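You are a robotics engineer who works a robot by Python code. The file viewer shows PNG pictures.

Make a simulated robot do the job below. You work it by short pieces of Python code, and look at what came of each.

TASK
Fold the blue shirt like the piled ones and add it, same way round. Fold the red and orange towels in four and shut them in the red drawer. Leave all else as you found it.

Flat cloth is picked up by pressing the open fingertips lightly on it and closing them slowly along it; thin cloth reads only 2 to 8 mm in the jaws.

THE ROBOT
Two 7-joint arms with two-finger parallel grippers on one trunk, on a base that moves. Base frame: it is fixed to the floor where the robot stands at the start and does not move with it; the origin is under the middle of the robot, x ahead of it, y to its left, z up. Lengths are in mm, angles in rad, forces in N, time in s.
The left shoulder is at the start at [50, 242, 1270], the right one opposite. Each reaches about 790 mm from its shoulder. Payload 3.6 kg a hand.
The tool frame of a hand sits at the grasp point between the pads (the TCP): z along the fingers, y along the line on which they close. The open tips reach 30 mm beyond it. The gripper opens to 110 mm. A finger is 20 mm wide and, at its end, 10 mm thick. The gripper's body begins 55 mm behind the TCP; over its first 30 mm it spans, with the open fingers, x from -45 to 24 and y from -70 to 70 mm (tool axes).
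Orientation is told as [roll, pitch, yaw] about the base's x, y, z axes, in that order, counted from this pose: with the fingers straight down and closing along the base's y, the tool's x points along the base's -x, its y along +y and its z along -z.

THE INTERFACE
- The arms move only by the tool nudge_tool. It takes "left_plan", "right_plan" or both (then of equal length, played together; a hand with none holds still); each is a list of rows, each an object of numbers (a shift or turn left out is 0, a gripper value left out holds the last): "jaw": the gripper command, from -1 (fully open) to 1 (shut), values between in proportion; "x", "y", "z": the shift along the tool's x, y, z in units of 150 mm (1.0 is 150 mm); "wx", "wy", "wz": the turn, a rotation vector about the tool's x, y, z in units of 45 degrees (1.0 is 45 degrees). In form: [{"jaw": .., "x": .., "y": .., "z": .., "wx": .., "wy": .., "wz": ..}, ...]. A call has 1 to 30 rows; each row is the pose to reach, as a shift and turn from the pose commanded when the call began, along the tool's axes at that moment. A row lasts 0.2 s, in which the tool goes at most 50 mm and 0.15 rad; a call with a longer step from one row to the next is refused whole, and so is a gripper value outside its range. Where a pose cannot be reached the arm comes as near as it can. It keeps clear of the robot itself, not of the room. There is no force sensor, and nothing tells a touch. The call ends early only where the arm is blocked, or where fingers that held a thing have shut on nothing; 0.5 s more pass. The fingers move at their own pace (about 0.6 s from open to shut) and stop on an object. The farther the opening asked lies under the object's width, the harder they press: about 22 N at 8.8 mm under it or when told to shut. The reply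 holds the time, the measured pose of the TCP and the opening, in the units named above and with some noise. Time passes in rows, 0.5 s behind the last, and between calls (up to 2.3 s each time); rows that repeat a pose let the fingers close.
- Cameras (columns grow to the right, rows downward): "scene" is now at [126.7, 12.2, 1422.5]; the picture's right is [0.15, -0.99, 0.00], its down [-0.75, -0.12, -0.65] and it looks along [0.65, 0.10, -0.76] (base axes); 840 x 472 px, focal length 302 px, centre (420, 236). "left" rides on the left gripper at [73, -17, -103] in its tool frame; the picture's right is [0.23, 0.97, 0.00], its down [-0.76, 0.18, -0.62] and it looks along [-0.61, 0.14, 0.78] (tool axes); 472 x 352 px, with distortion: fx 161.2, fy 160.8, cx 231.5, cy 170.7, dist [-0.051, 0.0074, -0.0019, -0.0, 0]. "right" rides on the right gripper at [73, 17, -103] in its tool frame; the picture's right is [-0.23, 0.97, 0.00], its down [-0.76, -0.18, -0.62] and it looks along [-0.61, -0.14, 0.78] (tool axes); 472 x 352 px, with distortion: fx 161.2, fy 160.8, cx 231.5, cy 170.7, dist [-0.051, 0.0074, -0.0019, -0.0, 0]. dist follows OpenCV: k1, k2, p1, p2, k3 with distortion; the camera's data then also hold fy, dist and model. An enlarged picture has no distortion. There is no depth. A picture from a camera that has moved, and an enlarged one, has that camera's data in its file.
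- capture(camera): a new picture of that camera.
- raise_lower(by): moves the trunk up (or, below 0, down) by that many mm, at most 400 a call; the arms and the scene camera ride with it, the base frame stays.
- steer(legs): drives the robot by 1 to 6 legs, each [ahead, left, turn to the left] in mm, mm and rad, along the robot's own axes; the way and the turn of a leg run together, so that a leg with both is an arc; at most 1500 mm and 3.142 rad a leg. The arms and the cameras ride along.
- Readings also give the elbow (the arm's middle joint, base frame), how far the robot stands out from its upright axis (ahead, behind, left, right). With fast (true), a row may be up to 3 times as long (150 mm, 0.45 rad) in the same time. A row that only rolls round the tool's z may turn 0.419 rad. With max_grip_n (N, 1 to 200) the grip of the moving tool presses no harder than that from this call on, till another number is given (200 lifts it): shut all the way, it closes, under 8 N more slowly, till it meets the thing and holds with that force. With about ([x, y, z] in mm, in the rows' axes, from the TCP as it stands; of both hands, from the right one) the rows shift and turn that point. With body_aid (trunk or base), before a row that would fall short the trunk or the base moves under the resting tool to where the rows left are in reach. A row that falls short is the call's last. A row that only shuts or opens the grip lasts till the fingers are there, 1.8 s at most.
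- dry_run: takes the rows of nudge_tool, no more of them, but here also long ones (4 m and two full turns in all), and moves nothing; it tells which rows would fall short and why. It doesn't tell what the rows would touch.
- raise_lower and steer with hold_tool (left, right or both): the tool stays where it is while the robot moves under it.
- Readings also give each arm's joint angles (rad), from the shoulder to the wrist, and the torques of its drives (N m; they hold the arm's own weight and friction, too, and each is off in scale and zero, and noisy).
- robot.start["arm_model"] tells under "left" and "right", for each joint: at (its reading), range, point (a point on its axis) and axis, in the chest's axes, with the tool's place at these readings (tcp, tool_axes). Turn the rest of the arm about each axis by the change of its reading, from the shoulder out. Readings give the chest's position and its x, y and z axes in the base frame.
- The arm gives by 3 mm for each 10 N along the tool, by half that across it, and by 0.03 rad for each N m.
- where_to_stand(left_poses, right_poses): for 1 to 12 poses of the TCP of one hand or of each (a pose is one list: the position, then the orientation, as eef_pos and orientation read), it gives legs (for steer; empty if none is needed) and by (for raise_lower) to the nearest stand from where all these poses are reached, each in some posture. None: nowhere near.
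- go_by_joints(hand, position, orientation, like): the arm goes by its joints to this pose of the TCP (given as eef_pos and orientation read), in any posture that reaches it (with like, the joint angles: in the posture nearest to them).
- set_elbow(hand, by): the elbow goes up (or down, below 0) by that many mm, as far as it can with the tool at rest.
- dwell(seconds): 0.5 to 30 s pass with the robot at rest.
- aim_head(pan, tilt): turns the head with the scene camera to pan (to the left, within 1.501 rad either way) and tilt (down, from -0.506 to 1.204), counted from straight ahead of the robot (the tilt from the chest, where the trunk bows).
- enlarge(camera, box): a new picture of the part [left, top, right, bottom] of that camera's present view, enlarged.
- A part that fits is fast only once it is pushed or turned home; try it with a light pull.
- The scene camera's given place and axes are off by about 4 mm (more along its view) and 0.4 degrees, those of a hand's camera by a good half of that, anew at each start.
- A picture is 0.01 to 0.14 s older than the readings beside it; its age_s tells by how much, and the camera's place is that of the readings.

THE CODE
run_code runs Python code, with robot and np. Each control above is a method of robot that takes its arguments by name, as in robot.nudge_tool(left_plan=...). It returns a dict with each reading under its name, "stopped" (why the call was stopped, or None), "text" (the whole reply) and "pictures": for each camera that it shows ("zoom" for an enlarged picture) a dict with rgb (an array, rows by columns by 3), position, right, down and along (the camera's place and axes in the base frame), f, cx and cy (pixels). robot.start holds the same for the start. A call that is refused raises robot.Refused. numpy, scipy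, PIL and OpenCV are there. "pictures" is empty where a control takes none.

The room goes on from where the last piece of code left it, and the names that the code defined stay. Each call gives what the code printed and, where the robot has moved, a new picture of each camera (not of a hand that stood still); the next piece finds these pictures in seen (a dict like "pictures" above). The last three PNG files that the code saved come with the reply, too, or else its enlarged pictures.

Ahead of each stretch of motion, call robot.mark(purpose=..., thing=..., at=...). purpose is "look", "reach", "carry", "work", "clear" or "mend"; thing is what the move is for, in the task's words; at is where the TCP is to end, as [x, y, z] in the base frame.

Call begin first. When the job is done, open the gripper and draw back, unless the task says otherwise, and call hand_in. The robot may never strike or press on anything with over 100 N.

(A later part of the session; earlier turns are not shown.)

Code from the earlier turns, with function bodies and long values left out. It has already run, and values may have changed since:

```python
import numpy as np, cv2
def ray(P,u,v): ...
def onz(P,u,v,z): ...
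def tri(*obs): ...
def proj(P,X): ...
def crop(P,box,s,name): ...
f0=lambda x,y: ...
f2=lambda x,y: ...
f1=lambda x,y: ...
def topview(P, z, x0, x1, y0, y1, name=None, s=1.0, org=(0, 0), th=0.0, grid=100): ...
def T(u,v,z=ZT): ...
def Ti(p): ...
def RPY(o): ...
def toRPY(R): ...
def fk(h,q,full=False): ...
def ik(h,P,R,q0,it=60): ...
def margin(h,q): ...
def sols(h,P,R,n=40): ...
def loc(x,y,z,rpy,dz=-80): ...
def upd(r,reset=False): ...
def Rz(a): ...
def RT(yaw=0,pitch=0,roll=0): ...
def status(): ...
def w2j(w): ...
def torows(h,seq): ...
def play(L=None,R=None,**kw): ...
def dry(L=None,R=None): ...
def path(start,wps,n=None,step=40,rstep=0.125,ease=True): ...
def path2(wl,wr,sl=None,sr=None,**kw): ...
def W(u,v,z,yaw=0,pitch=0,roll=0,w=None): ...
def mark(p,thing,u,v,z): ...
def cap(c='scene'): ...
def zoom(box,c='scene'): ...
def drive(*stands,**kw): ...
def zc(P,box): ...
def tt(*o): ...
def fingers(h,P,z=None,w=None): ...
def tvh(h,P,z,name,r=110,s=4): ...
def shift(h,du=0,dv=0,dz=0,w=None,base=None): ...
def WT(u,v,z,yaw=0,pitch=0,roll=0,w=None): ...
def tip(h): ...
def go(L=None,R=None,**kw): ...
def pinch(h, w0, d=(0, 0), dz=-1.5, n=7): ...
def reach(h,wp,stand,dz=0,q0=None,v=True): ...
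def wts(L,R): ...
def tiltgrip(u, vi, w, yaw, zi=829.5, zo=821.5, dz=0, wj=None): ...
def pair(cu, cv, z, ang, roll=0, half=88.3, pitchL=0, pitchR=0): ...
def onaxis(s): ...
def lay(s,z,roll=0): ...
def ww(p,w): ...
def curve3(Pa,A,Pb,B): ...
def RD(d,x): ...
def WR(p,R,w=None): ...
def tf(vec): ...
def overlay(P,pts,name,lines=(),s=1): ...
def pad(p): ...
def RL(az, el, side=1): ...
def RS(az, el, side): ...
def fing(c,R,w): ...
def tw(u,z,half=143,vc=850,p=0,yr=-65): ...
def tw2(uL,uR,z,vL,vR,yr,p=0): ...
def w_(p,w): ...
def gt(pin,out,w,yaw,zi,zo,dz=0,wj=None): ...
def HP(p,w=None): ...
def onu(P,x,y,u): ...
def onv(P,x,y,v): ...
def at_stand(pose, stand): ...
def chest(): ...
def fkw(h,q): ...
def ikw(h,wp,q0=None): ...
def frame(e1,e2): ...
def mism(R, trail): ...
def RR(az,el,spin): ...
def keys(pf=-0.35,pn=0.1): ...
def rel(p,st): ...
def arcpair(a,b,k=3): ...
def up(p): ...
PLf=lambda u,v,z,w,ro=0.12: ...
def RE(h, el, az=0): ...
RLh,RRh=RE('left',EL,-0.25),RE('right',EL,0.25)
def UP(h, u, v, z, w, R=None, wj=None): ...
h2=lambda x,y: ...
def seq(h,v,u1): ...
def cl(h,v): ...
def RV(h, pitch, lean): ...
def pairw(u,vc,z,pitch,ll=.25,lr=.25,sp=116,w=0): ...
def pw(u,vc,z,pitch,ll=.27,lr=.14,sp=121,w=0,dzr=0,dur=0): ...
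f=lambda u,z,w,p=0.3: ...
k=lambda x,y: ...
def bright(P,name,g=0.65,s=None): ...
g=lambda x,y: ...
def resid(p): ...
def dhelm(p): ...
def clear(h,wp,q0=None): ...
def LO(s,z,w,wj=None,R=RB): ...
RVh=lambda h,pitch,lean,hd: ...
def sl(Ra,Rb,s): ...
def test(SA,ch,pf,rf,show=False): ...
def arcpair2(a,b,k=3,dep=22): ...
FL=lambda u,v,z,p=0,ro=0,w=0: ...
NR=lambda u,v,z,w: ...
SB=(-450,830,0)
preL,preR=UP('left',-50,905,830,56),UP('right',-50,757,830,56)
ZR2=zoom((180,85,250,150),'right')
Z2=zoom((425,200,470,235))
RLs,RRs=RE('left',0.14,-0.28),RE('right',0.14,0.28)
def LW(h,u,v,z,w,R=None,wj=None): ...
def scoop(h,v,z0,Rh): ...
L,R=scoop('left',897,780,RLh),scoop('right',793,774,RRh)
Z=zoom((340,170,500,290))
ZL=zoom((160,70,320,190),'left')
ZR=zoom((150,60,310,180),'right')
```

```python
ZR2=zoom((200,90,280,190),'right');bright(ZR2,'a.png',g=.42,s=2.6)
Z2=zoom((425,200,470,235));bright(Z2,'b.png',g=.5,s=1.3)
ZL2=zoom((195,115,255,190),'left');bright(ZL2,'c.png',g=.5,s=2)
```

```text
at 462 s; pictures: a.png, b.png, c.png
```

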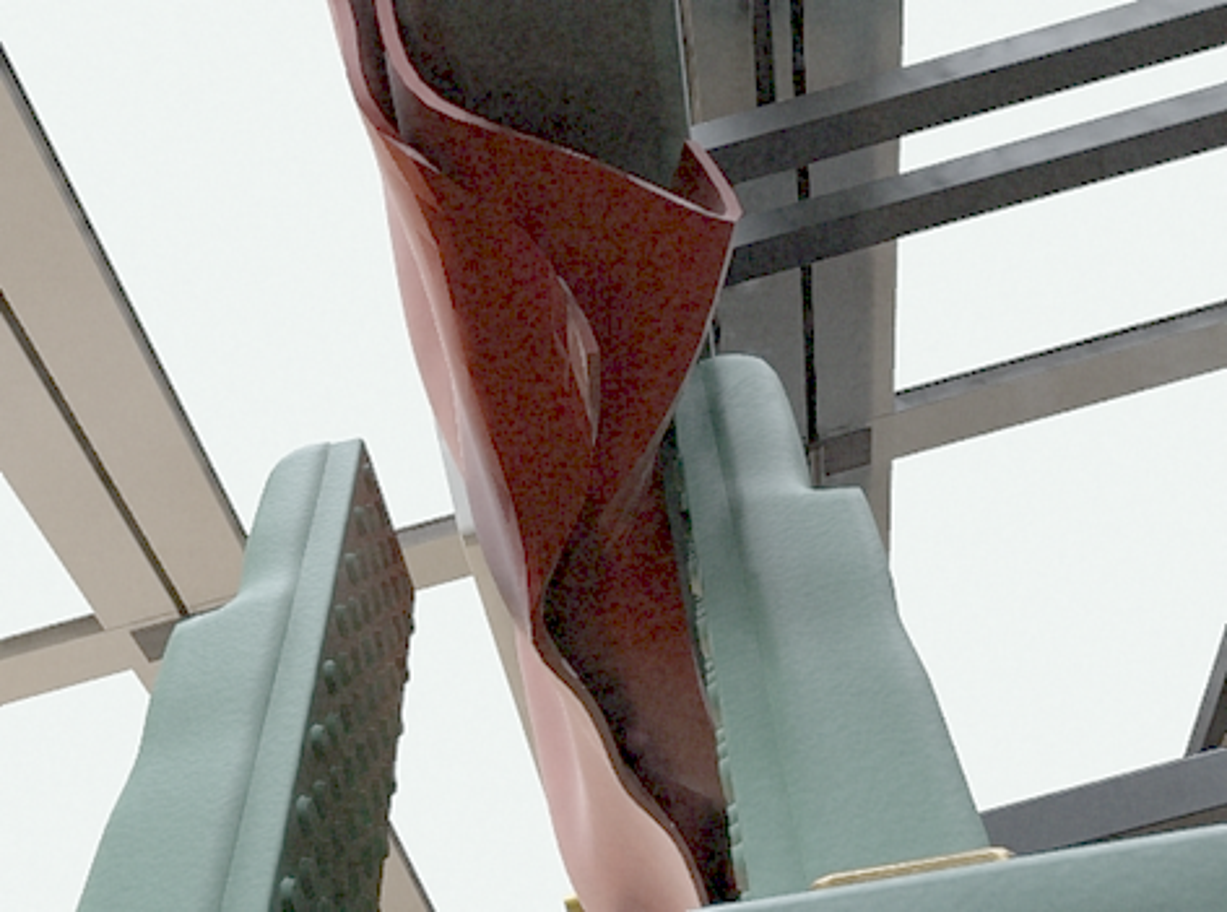

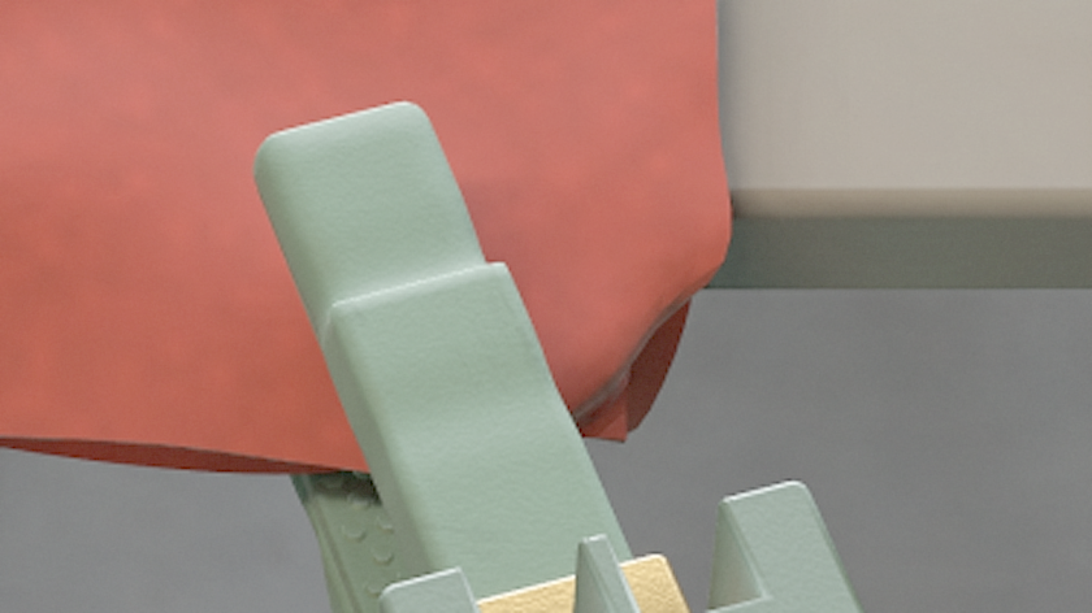

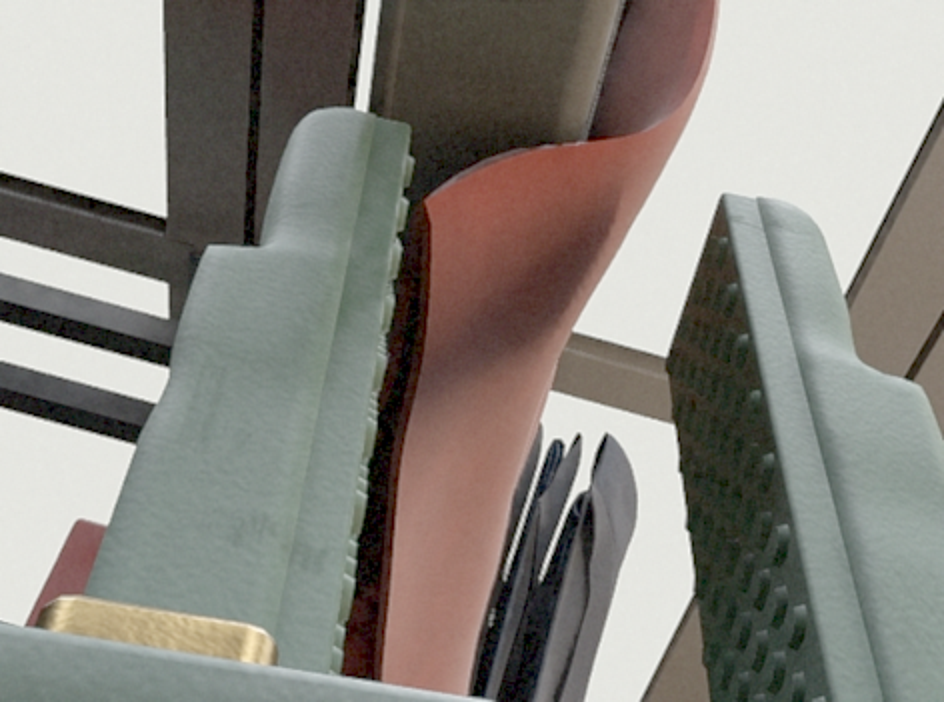

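```python
def cl2(h,v,b): return [LW(h,4-.4*b,v,813,23),LW(h,4-.8*b,v,819,16),LW(h,4-b,v,823,9),LW(h,4-b,v,824,3,wj=0),LW(h,4-b,v,824,3,wj=0)]
go(cl2('left',897,3),cl2('right',794,7))
ZR2=zoom((190,85,280,175),'right');bright(ZR2,'a.png',g=.42,s=2.4)
Z2=zoom((370,190,475,245));bright(Z2,'b.png',g=.6,s=1.3)
ZL2=zoom((190,100,280,175),'left');bright(ZL2,'c.png',g=.5,s=2)
```

```text
t 463.7 robot uv [-443.  831.] hd -0.003 chest z 1236.5 stopped None
  left uvz [-27.1 905.  830. ] err [ 0.3 -0.2  0.3] w 2.9 q [ 0.51  0.56 -1.52  1.73 -0.79 -1.26  0.67] tq [6.34, 1.79, 3.08, 5.36]
  right uvz [-30.8 786.5 829.3] err [ 0.6  0.6 -0.4] w 9.5 q [ 1.01  0.32 -2.2   1.69 -0.19 -1.82  1.16] tq [12.8, 0.03, 3.03, 2.85]
at 464 s; pictures: scene, right, left, a.png, b.png, c.png
```

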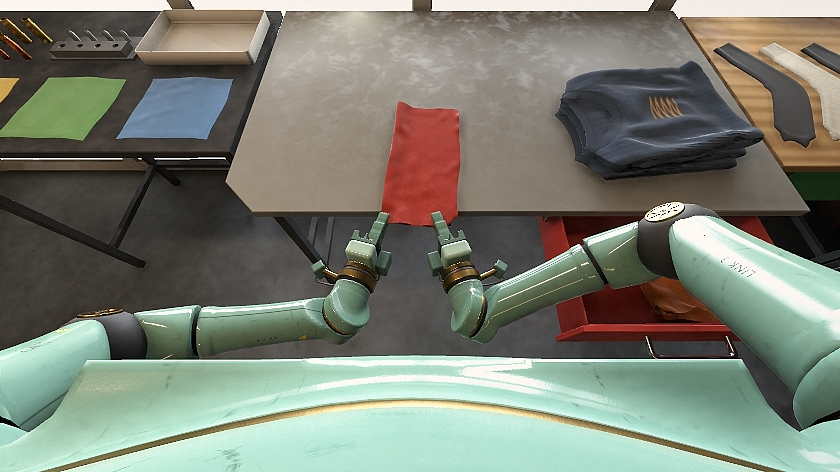

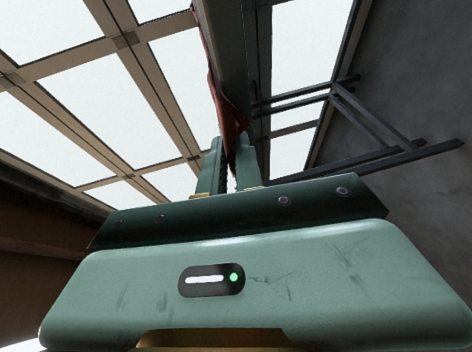

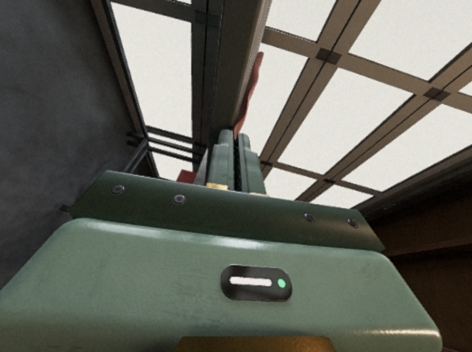

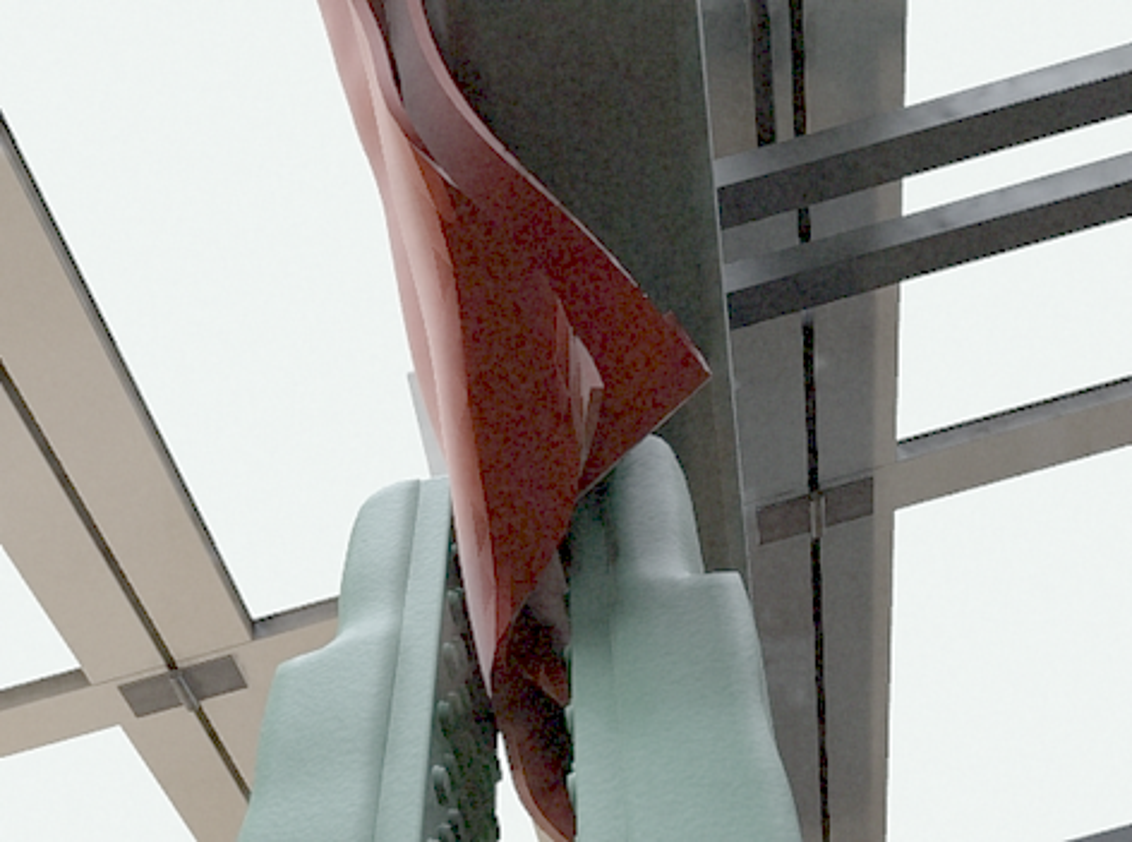

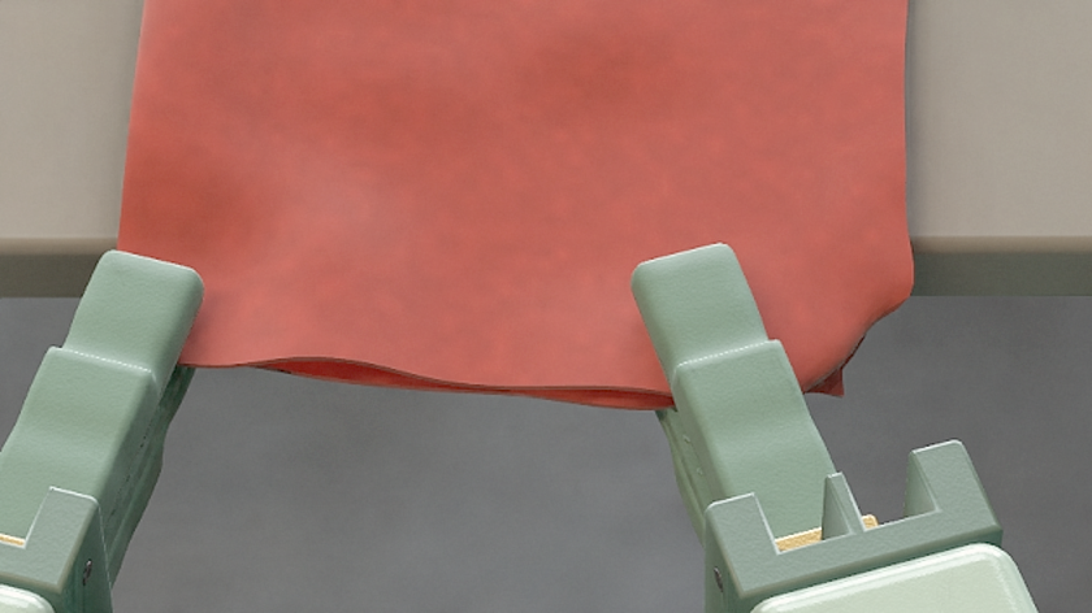

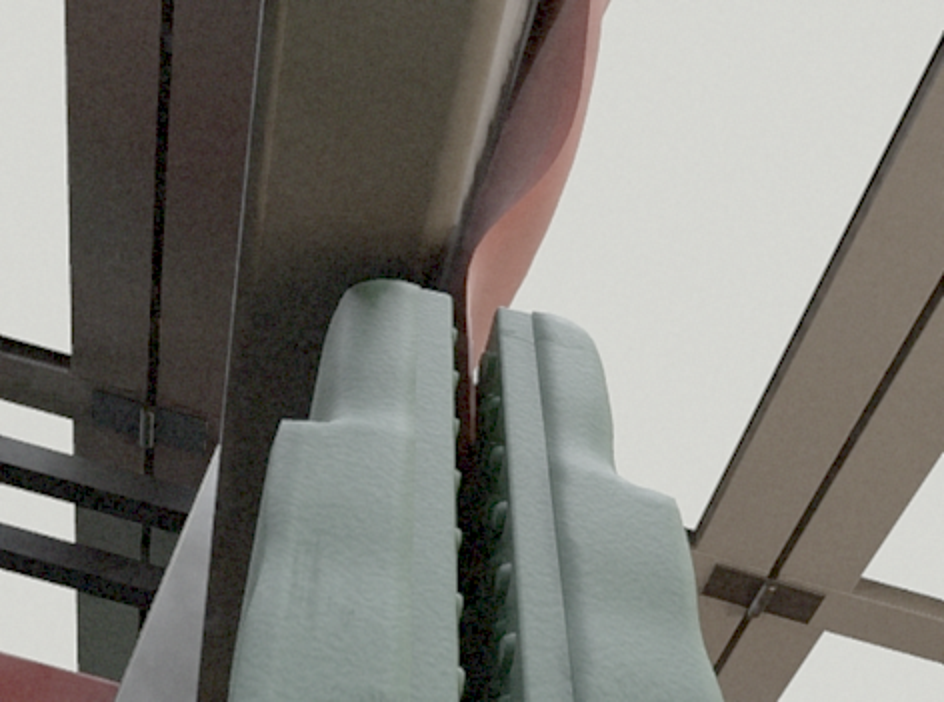

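```python
r=robot.capture(camera='right');print({k:v for k,v in r.items() if 'width' in k or k=='t'})
ZR2=zoom((190,85,280,175),'right');bright(ZR2,'a.png',g=.42,s=2.4)
```

```text
{}
at 464 s; pictures: a.png
```

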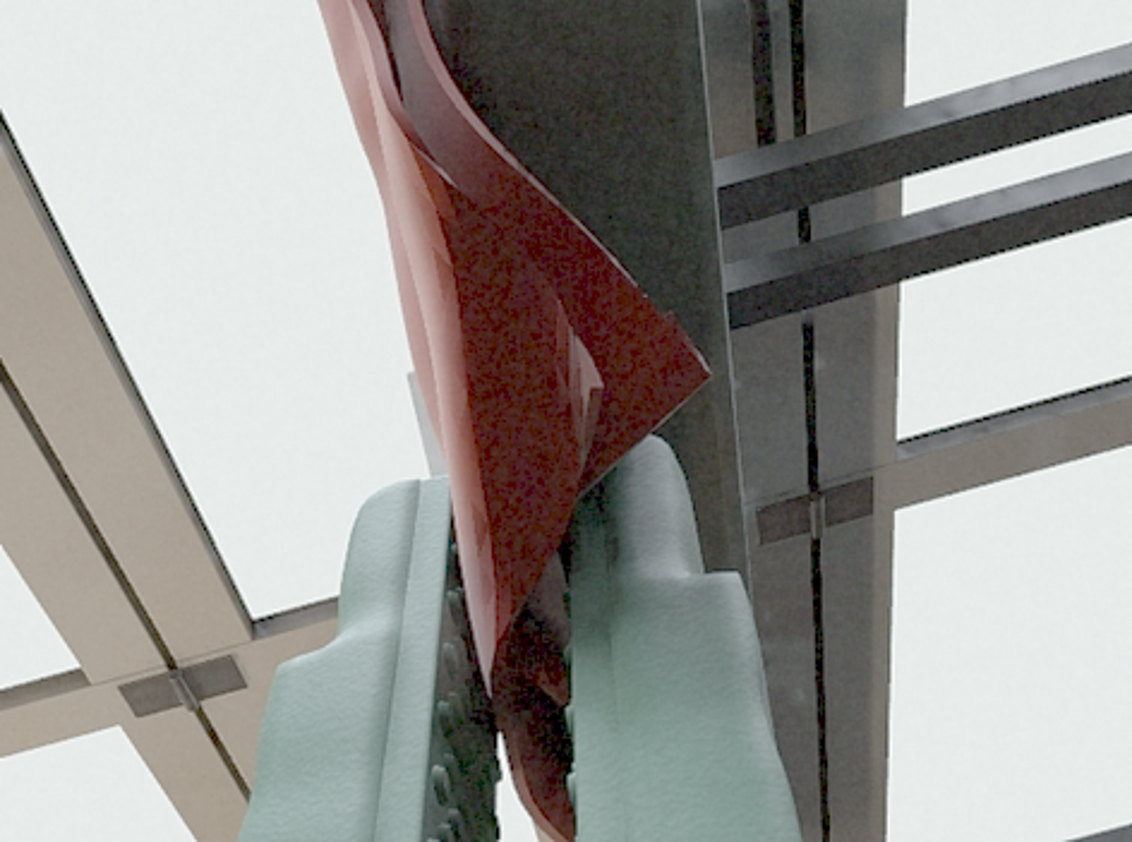

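```python
r=robot.nudge_tool(right_plan=[{'jaw':1.0}]);upd(r);status()
ZR2=zoom((190,85,280,175),'right');bright(ZR2,'a.png',g=.42,s=2.4)
Z2=zoom((370,190,475,245));bright(Z2,'b.png',g=.6,s=1.3)
```

```text
t 464.0 robot uv [-443.  831.] hd -0.003 chest z 1236.5 stopped None
  left uvz [-27.1 905.  830. ] err [ 0.3 -0.2  0.3] w 2.9 q [ 0.51  0.56 -1.52  1.73 -0.79 -1.26  0.67] tq [6.51, 1.81, 3.2, 5.57]
  right uvz [-30.6 786.4 829.4] err [ 0.7  0.6 -0.3] w 9.5 q [ 1.01  0.32 -2.2   1.69 -0.19 -1.82  1.16] tq [12.12, -0.43, 2.36, 2.3]
at 464 s; pictures: scene, a.png, b.png
```

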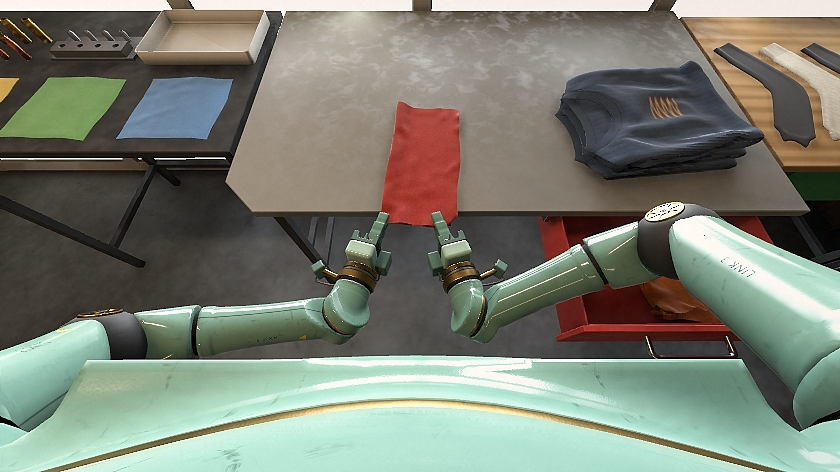

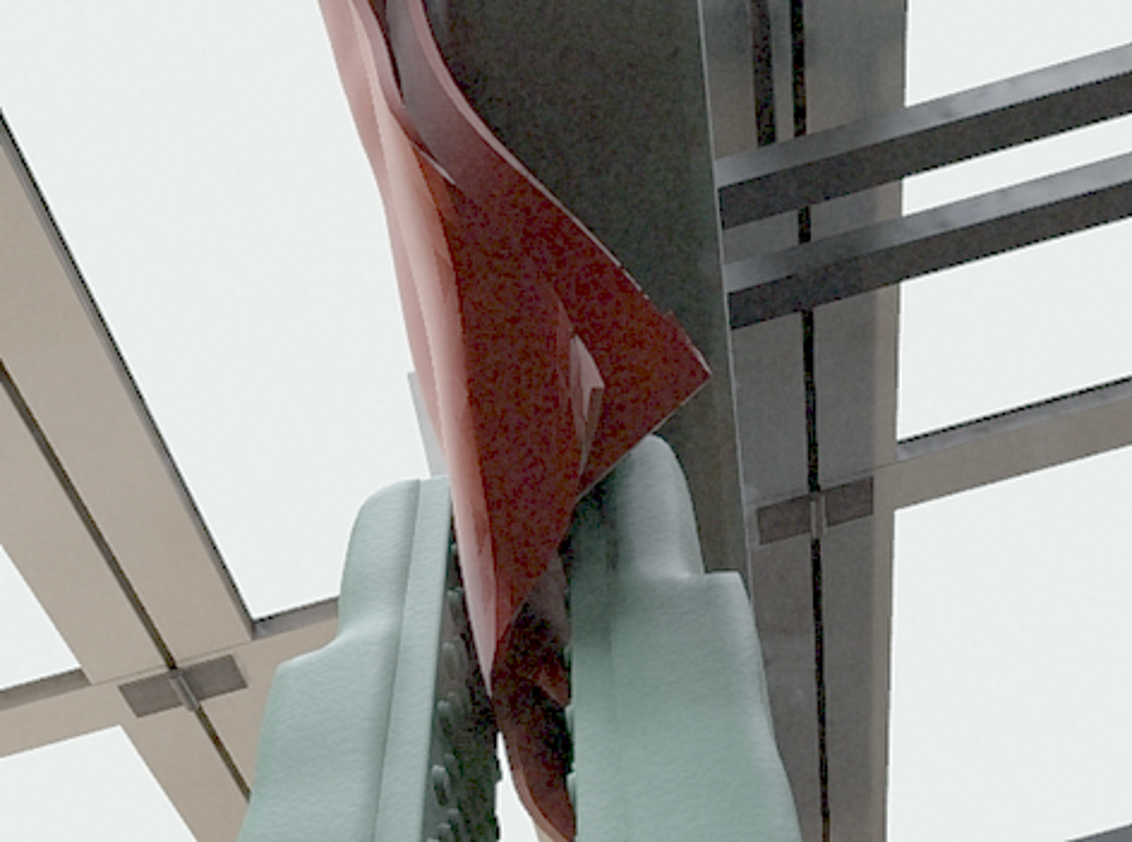

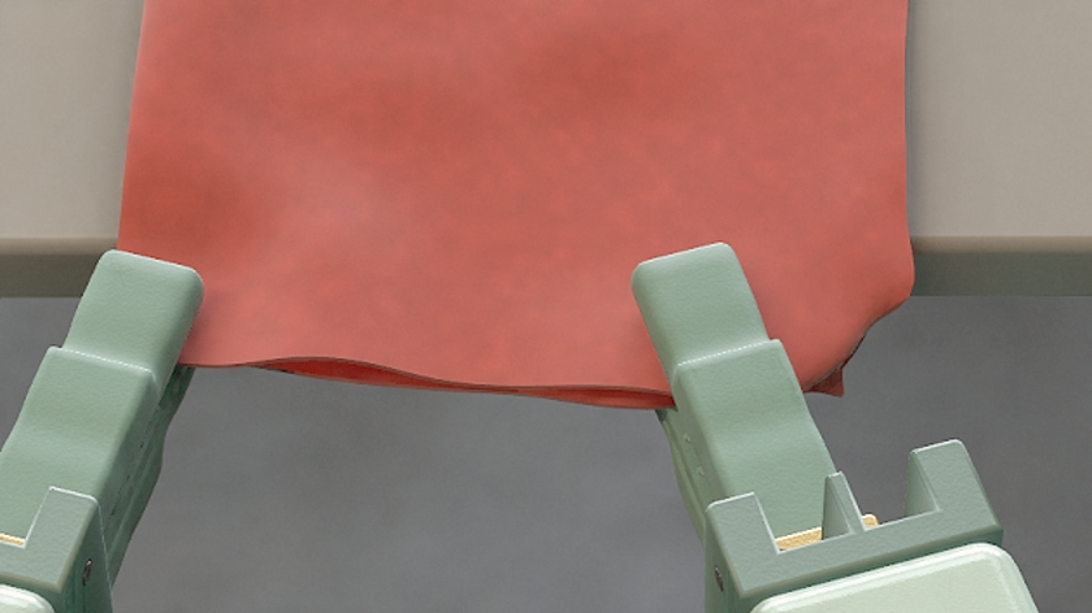

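```python
mark('mend','red towel',-29,797,830)
R=[LW('right',-3,794,818,20),LW('right',-3,795,816,22),LW('right',-2,801,816,22),LW('right',-1,805,818,20),LW('right',-1,805,822,13),LW('right',-1,805,824,3,wj=0),LW('right',-1,805,824,3,wj=0)]
go(None,R)
ZR2=zoom((190,85,280,175),'right');bright(ZR2,'a.png',g=.42,s=2.4)
Z2=zoom((370,190,475,245));bright(Z2,'b.png',g=.6,s=1.3)
```

```text
t 466.1 robot uv [-443.  831.] hd -0.003 chest z 1235.9 stopped None
  left uvz [-27.  905.1 830. ] err [ 0.3 -0.   0.3] w 2.9 q [ 0.51  0.56 -1.52  1.74 -0.79 -1.26  0.66] tq [6.28, 1.39, 2.86, 5.68]
  right uvz [-29.7 796.8 829.4] err [-0.4 -0.  -0.3] w 3.7 q [ 1.01  0.29 -2.2   1.67 -0.17 -1.84  1.16] tq [11.3, -1.21, 2.77, 2.43]
at 466 s; pictures: scene, right, a.png, b.png
```

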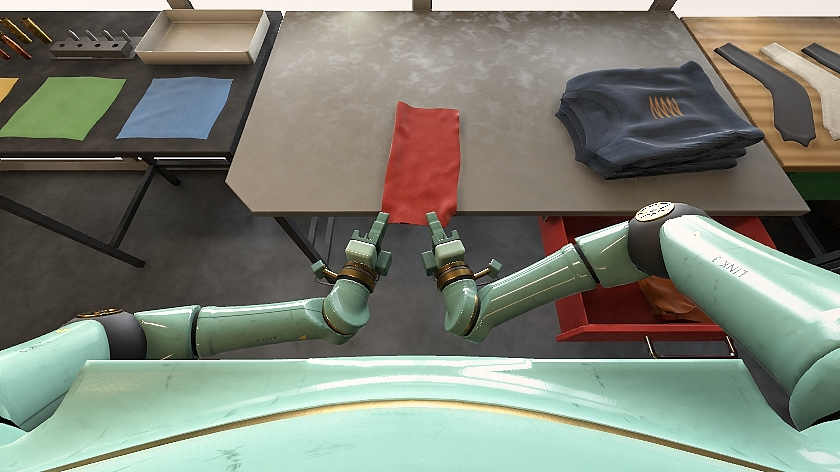

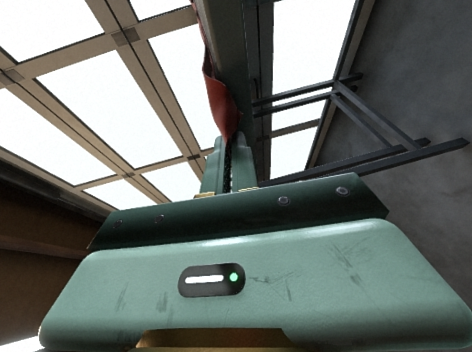

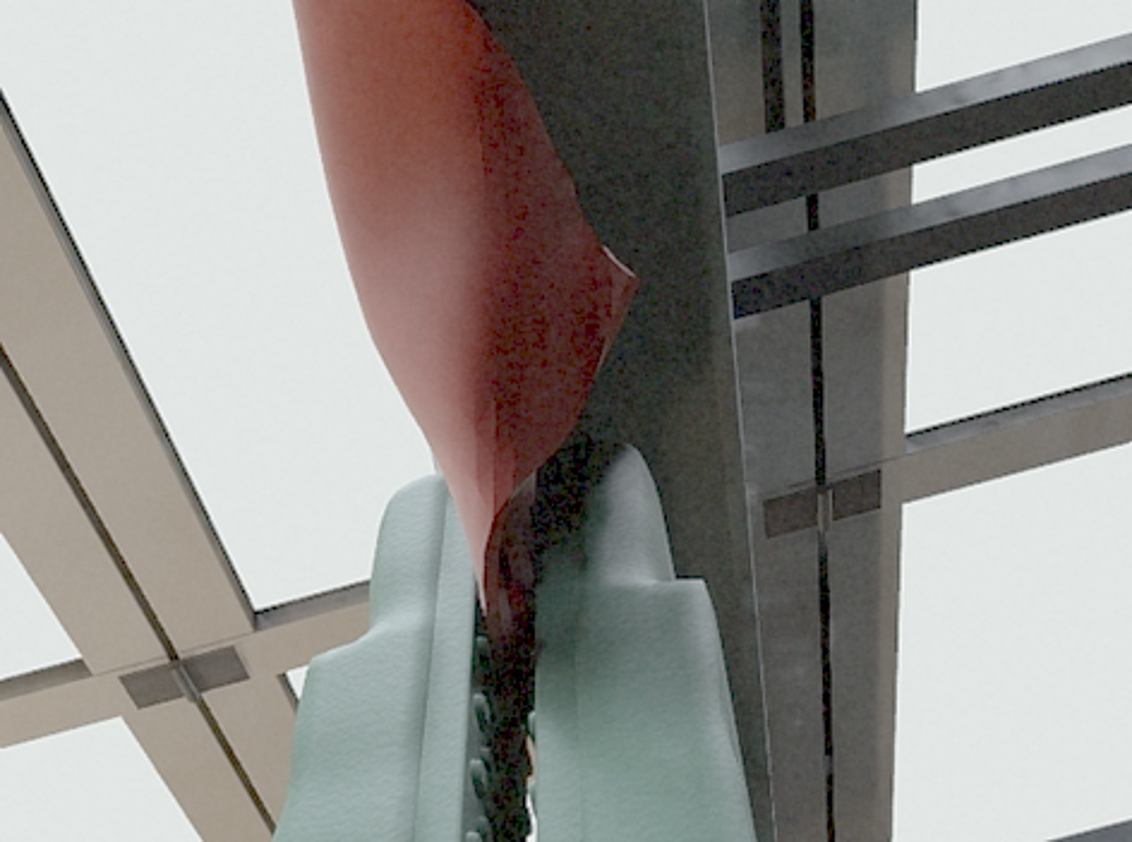

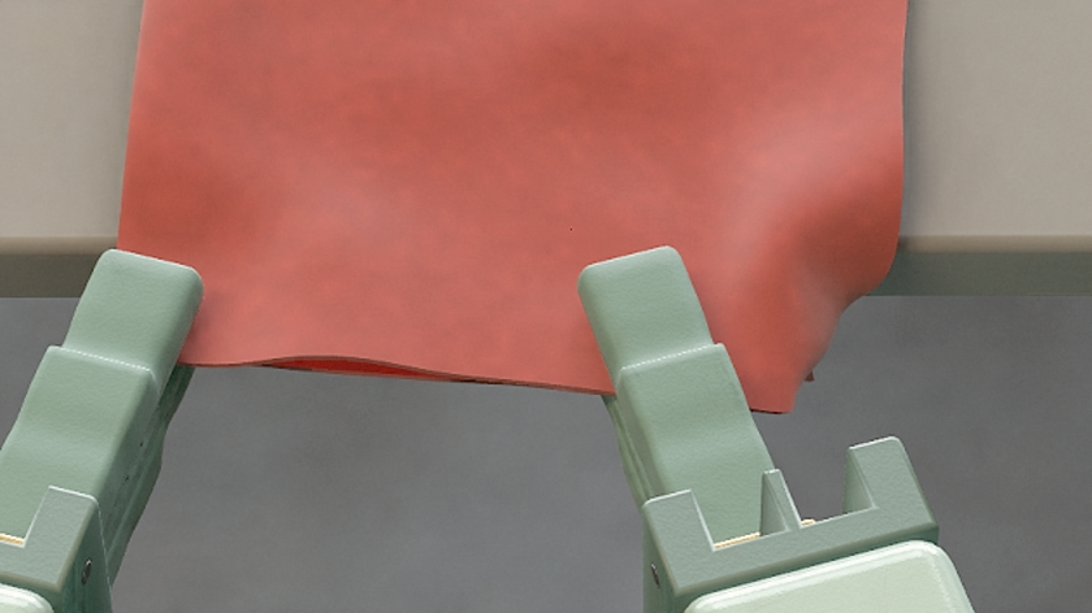

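```python
P=[pairw(u,vc,z,p,ll,lr,sp=94) for u,vc,z,p,ll,lr in((8,851,880,-1.15,.28,.28),(40,850,1000,-0.65,.28,.28),(30,845,1130,-0.2,.27,.29),(-40,840,1180,0,.25,.31),(-135,836,1180,0,.22,.34))]
L,R=path2([p[0] for p in P],[p[1] for p in P]);print(len(L))
mark('carry','red towel',-135,890,1209)
go(L,R)
Z2=zoom((310,60,590,310));bright(Z2,'a.png',g=.55,s=1.5)
ZR2=zoom((160,10,310,190),'right');bright(ZR2,'b.png',g=.6,s=2)
```

```text
16
t 470.1 robot uv [-443.  831.] hd -0.003 chest z 1235.3 stopped None
  left uvz [-134.6  889.7 1208.8] err [ 0.4  0.2 -0.5] w 2.9 q [ 1.88  0.53 -1.18  2.18  2.64 -2.02  0.85] tq [10.47, 1.06, 5.52, -2.46]
  right uvz [-134.3  779.  1208.2] err [ 0.7  0.  -0.1] w 3.7 q [ 2.23  0.63 -1.58  2.2   2.54 -1.45  0.42] tq [12.93, -0.72, 3.87, -4.5]
at 472 s; pictures: scene, right, left, a.png, b.png
```

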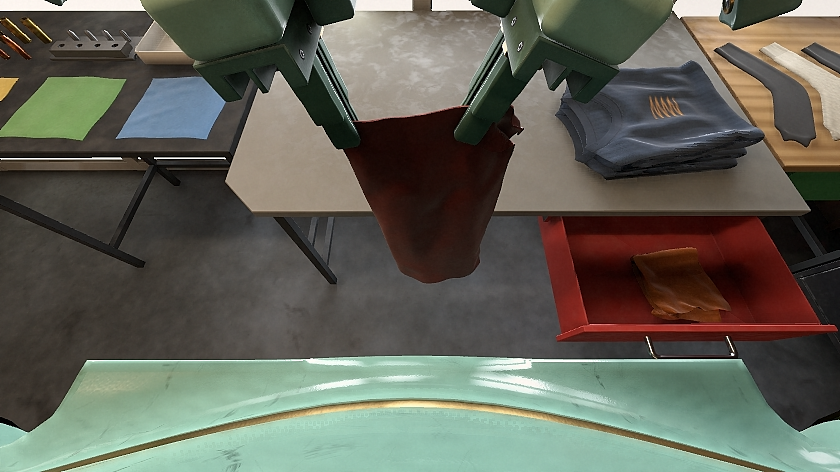

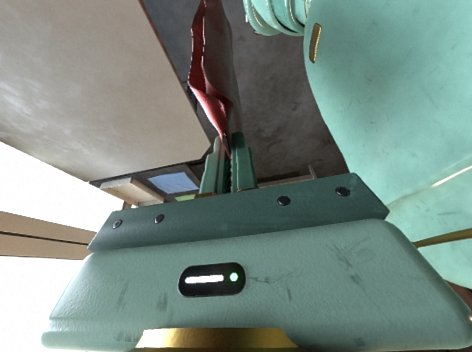

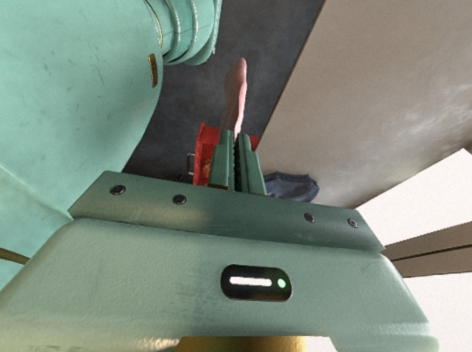

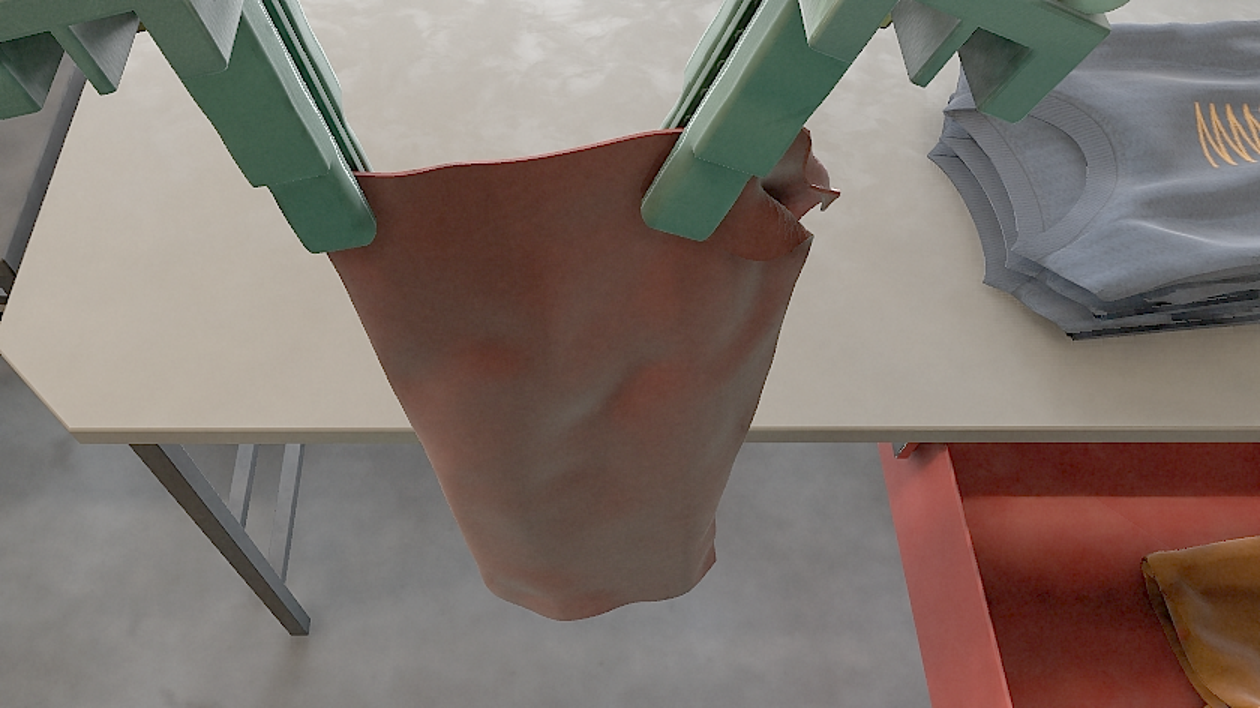

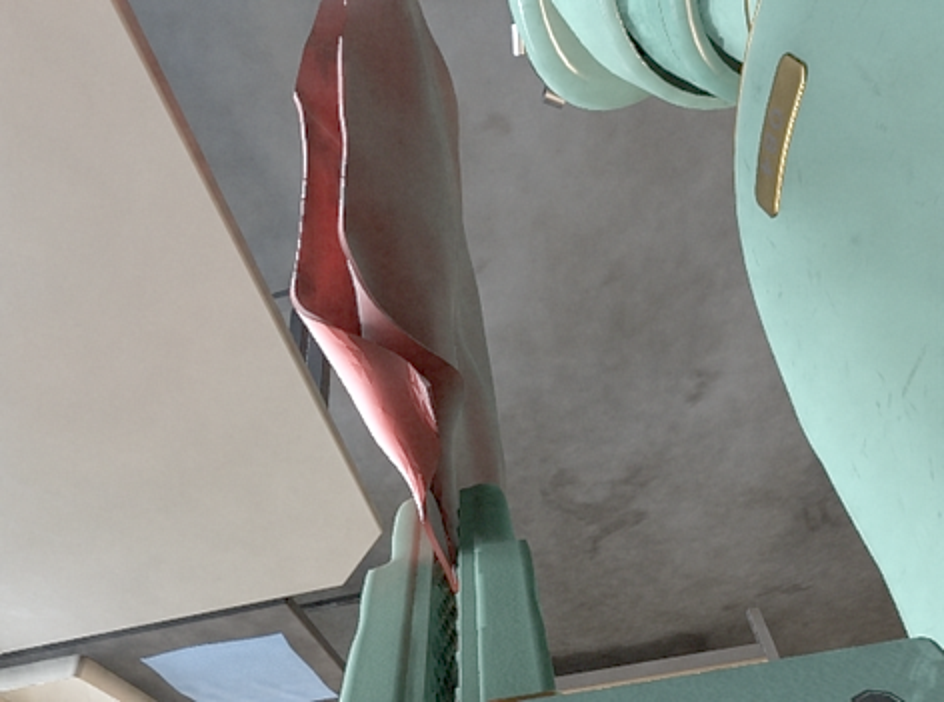

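```python
Z3=zoom((465,85,545,175));bright(Z3,'a.png',g=.42,s=1.5)
ZR3=zoom((180,70,260,170),'right');bright(ZR3,'b.png',g=.6,s=2.4)
```

```text
at 473 s; pictures: a.png, b.png
```

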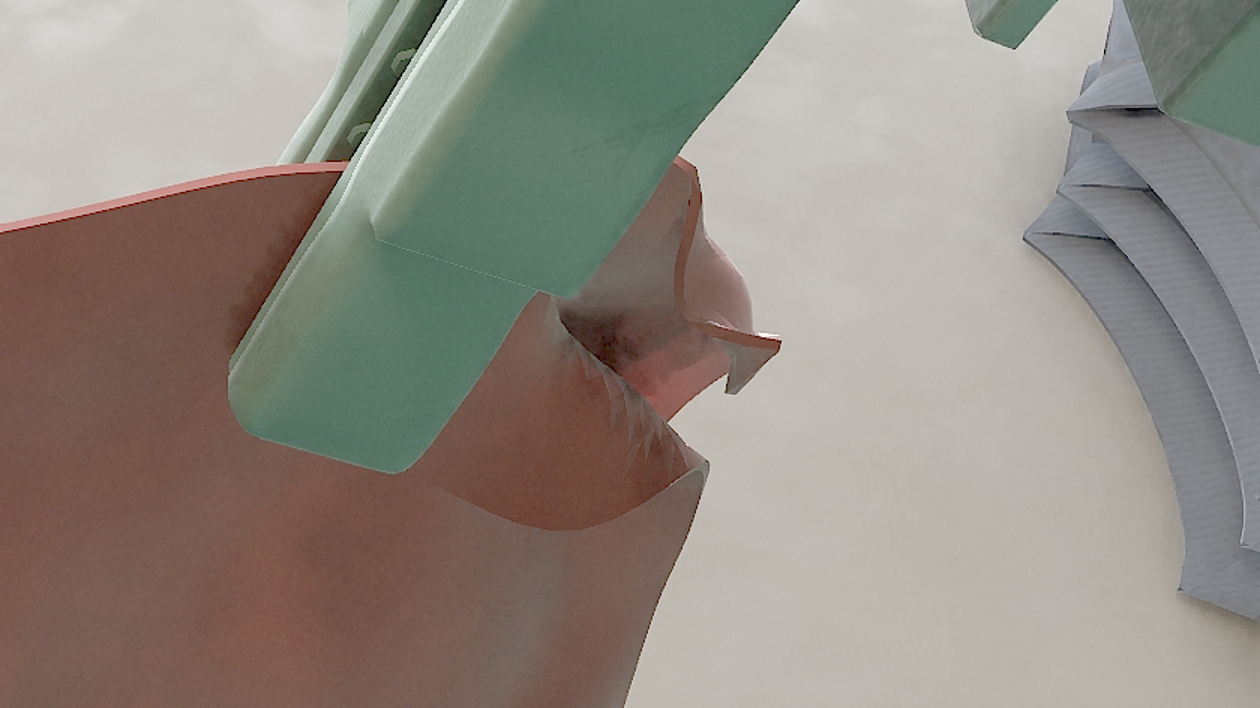

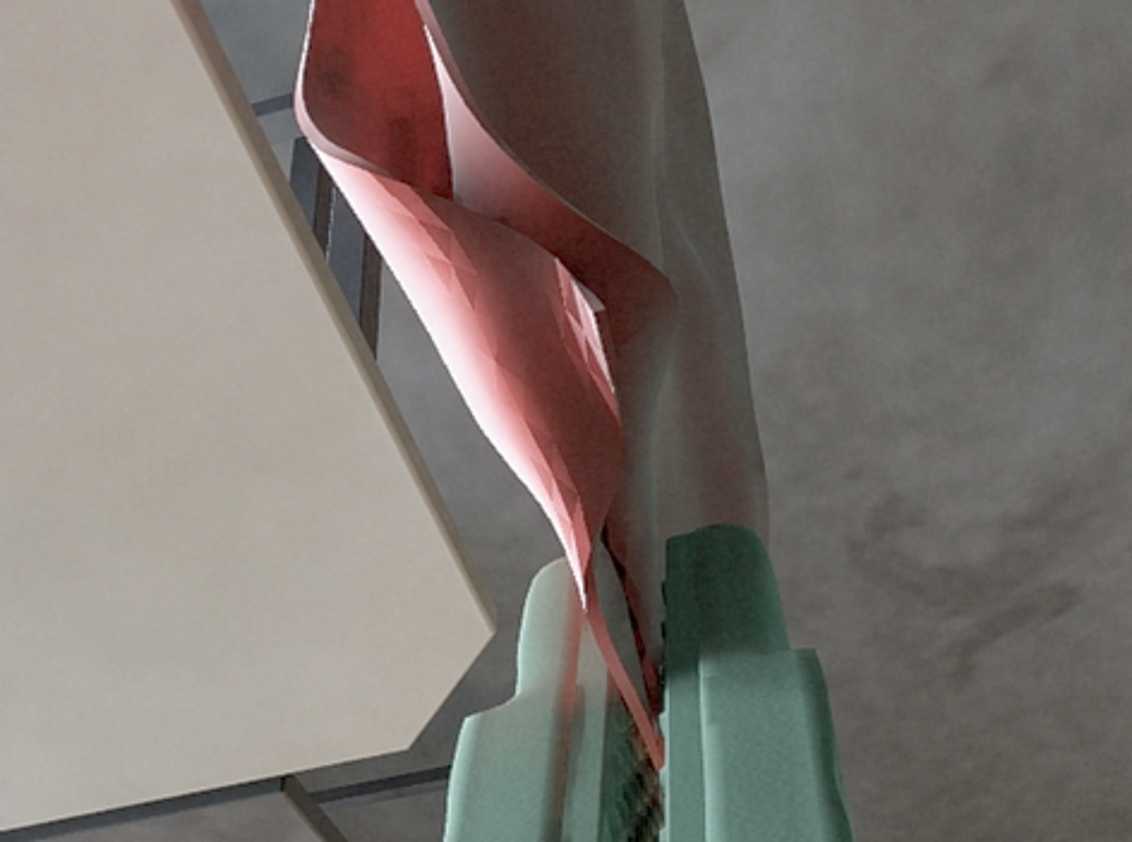

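```python
mark('carry','red towel',-175,485,1209)
drive((-483,730,0),(-483,422,0))
print(tip('left'),tip('right'))
Z=zoom((260,170,640,370));bright(Z,'a.png',g=.7)
ZL=zoom((150,10,320,150),'left');bright(ZL,'b.png',g=.7,s=2)
ZR=zoom((130,0,300,130),'right');bright(ZR,'c.png',g=.7,s=2)
```

```text
legs [[-39.7, -100.79, 0.0], [0.0, -308.0, 0.0]]
t 476.8 robot uv [-490.  418.] hd 0.007 chest z 1235.4 stopped None
  left uvz [-174.2  481.9 1208.9] err [0. 0. 0.] w 2.9 q [ 1.88  0.53 -1.18  2.18  2.64 -2.02  0.84] tq [10.77, 0.85, 5.18, -1.93]
  right uvz [-172.9  370.7 1208. ] err [0. 0. 0.] w 3.7 q [ 2.23  0.63 -1.58  2.2   2.54 -1.45  0.42] tq [13.53, -0.2, 3.98, -4.64]
[-174.25029903  475.35104415 1179.62331074] [-173.14115119  380.75073184 1179.71758629]
at 479 s; pictures: scene, right, left, a.png, b.png, c.png
```

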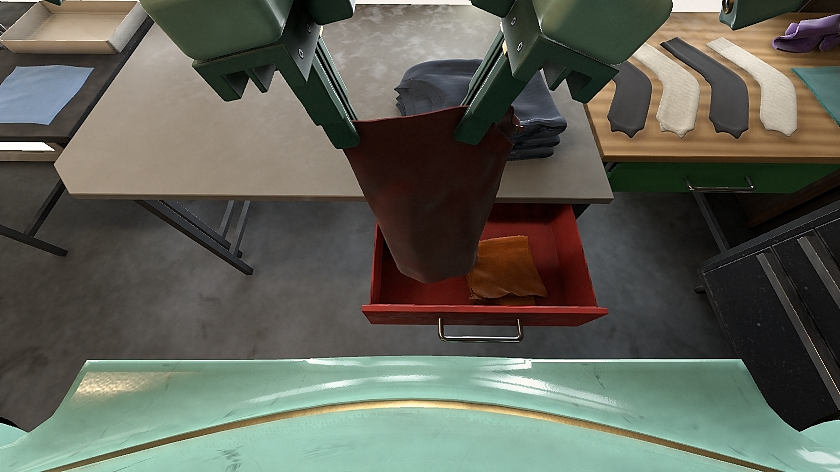

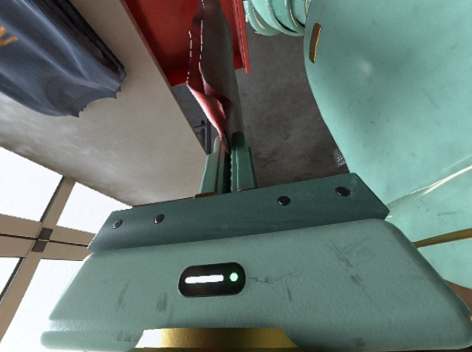

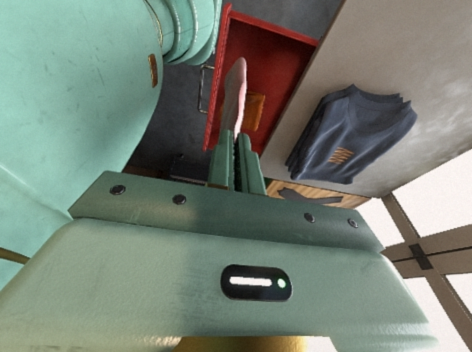

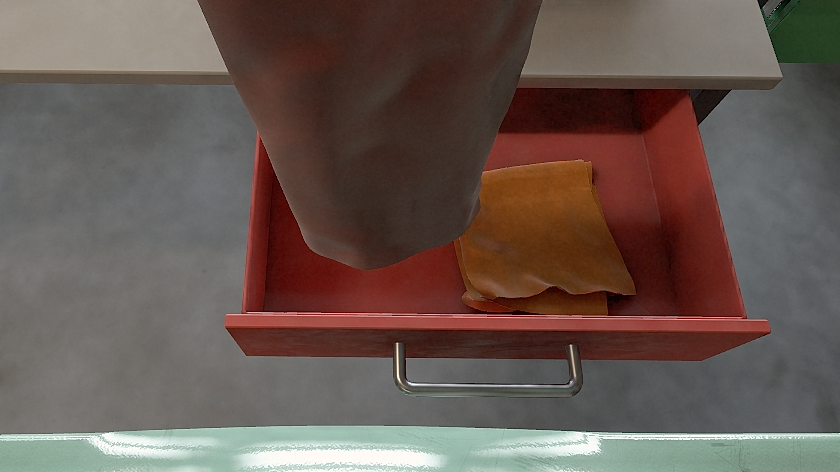

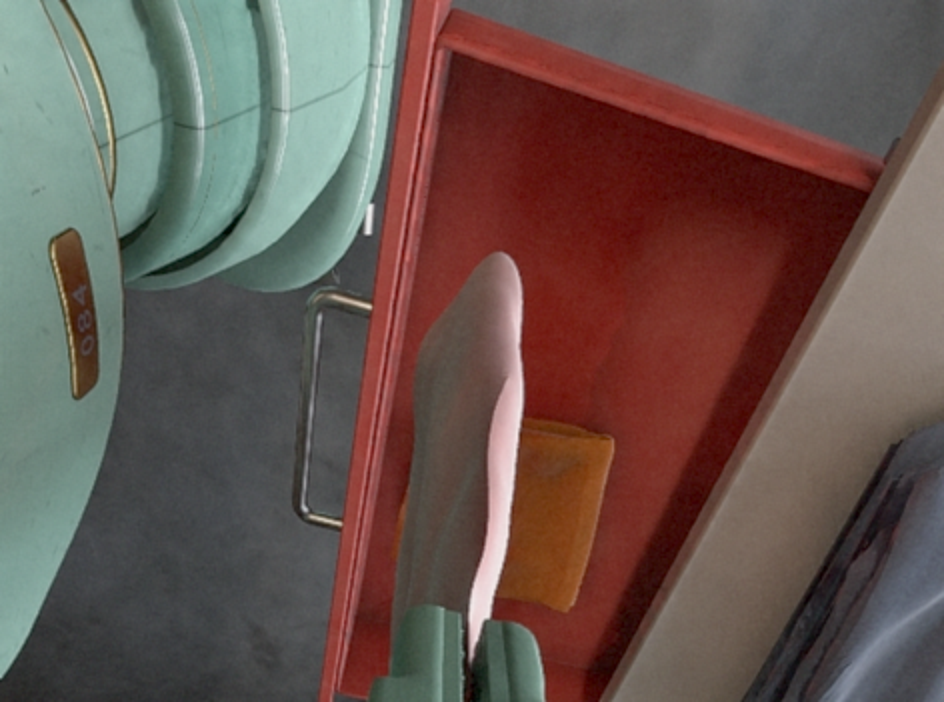

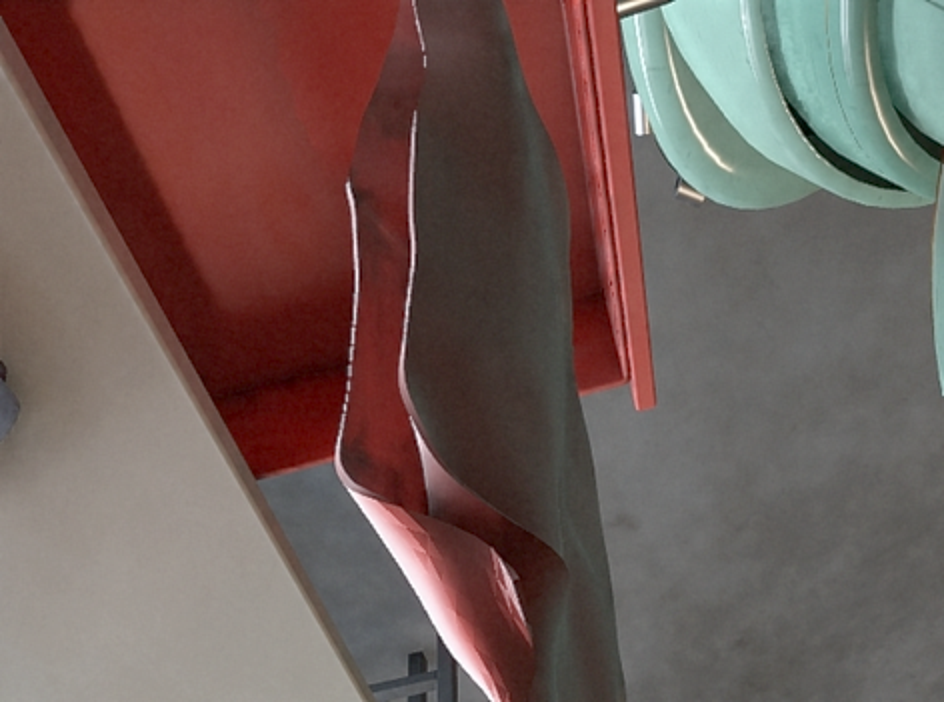

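```python
print('low L',tt((Z,307,247),(ZL,*h2(502,252))),'low mid',tt((Z,365,269),(ZL,*h2(420,345))))
print('low R at u',[onu(Z,479,210,u).tolist() for u in(-175,-165,-155)],'low L',[onu(Z,307,247,u).tolist() for u in(-175,-165)])
print('left wall top',Ti(onz(Z,245,300,787)).round(),Ti(onz(Z,257,150,787)).round(),'L cam',Ti(onz(ZL,*h2(600,85),787)).round(),Ti(onz(ZL,*h2(600,105),787)).round(),'foot',Ti(onz(Z,266,300,675)).round())
print('edge',Ti(onz(Z,100,72,822)).round(),Ti(onz(Z,700,77,822)).round(),Ti(onz(ZL,*h2(780,380),822)).round(),Ti(onz(ZR,*h2(160,310),822)).round())
print('front wall',Ti(onz(Z,500,314,790)).round(),'orange left',Ti(onz(Z,455,243,682)).round(),Ti(onz(Z,463,297,682)).round(),Ti(onz(ZL,*h2(612,436),686)).round())
```

```text
low L (array([-166. ,  456.7,  830.1]), [3.9, 3.9]) low mid (array([-195.5,  410. ,  854.1]), [0.4, 0.4])
low R at u [[-175.0, 330.0, 927.0], [-165.0, 325.0, 903.0], [-155.0, 320.0, 880.0]] low L [[-175.0, 458.0, 847.0], [-165.0, 460.0, 819.0]]
left wall top [-203.  515.  787.] [-54. 516. 787.] L cam [-133.  520.  787.] [-130.  513.  787.] foot [-173.  512.  675.]
edge [ 14. 671. 822.] [ 12.  81. 822.] [ 10. 432. 822.] [ -1. 403. 822.]
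front wall [-215.  292.  790.] orange left [-111.  310.  682.] [-170.  305.  682.] [-36. 321. 686.]
at 479 s; pictures: none, as the robot has not moved
```

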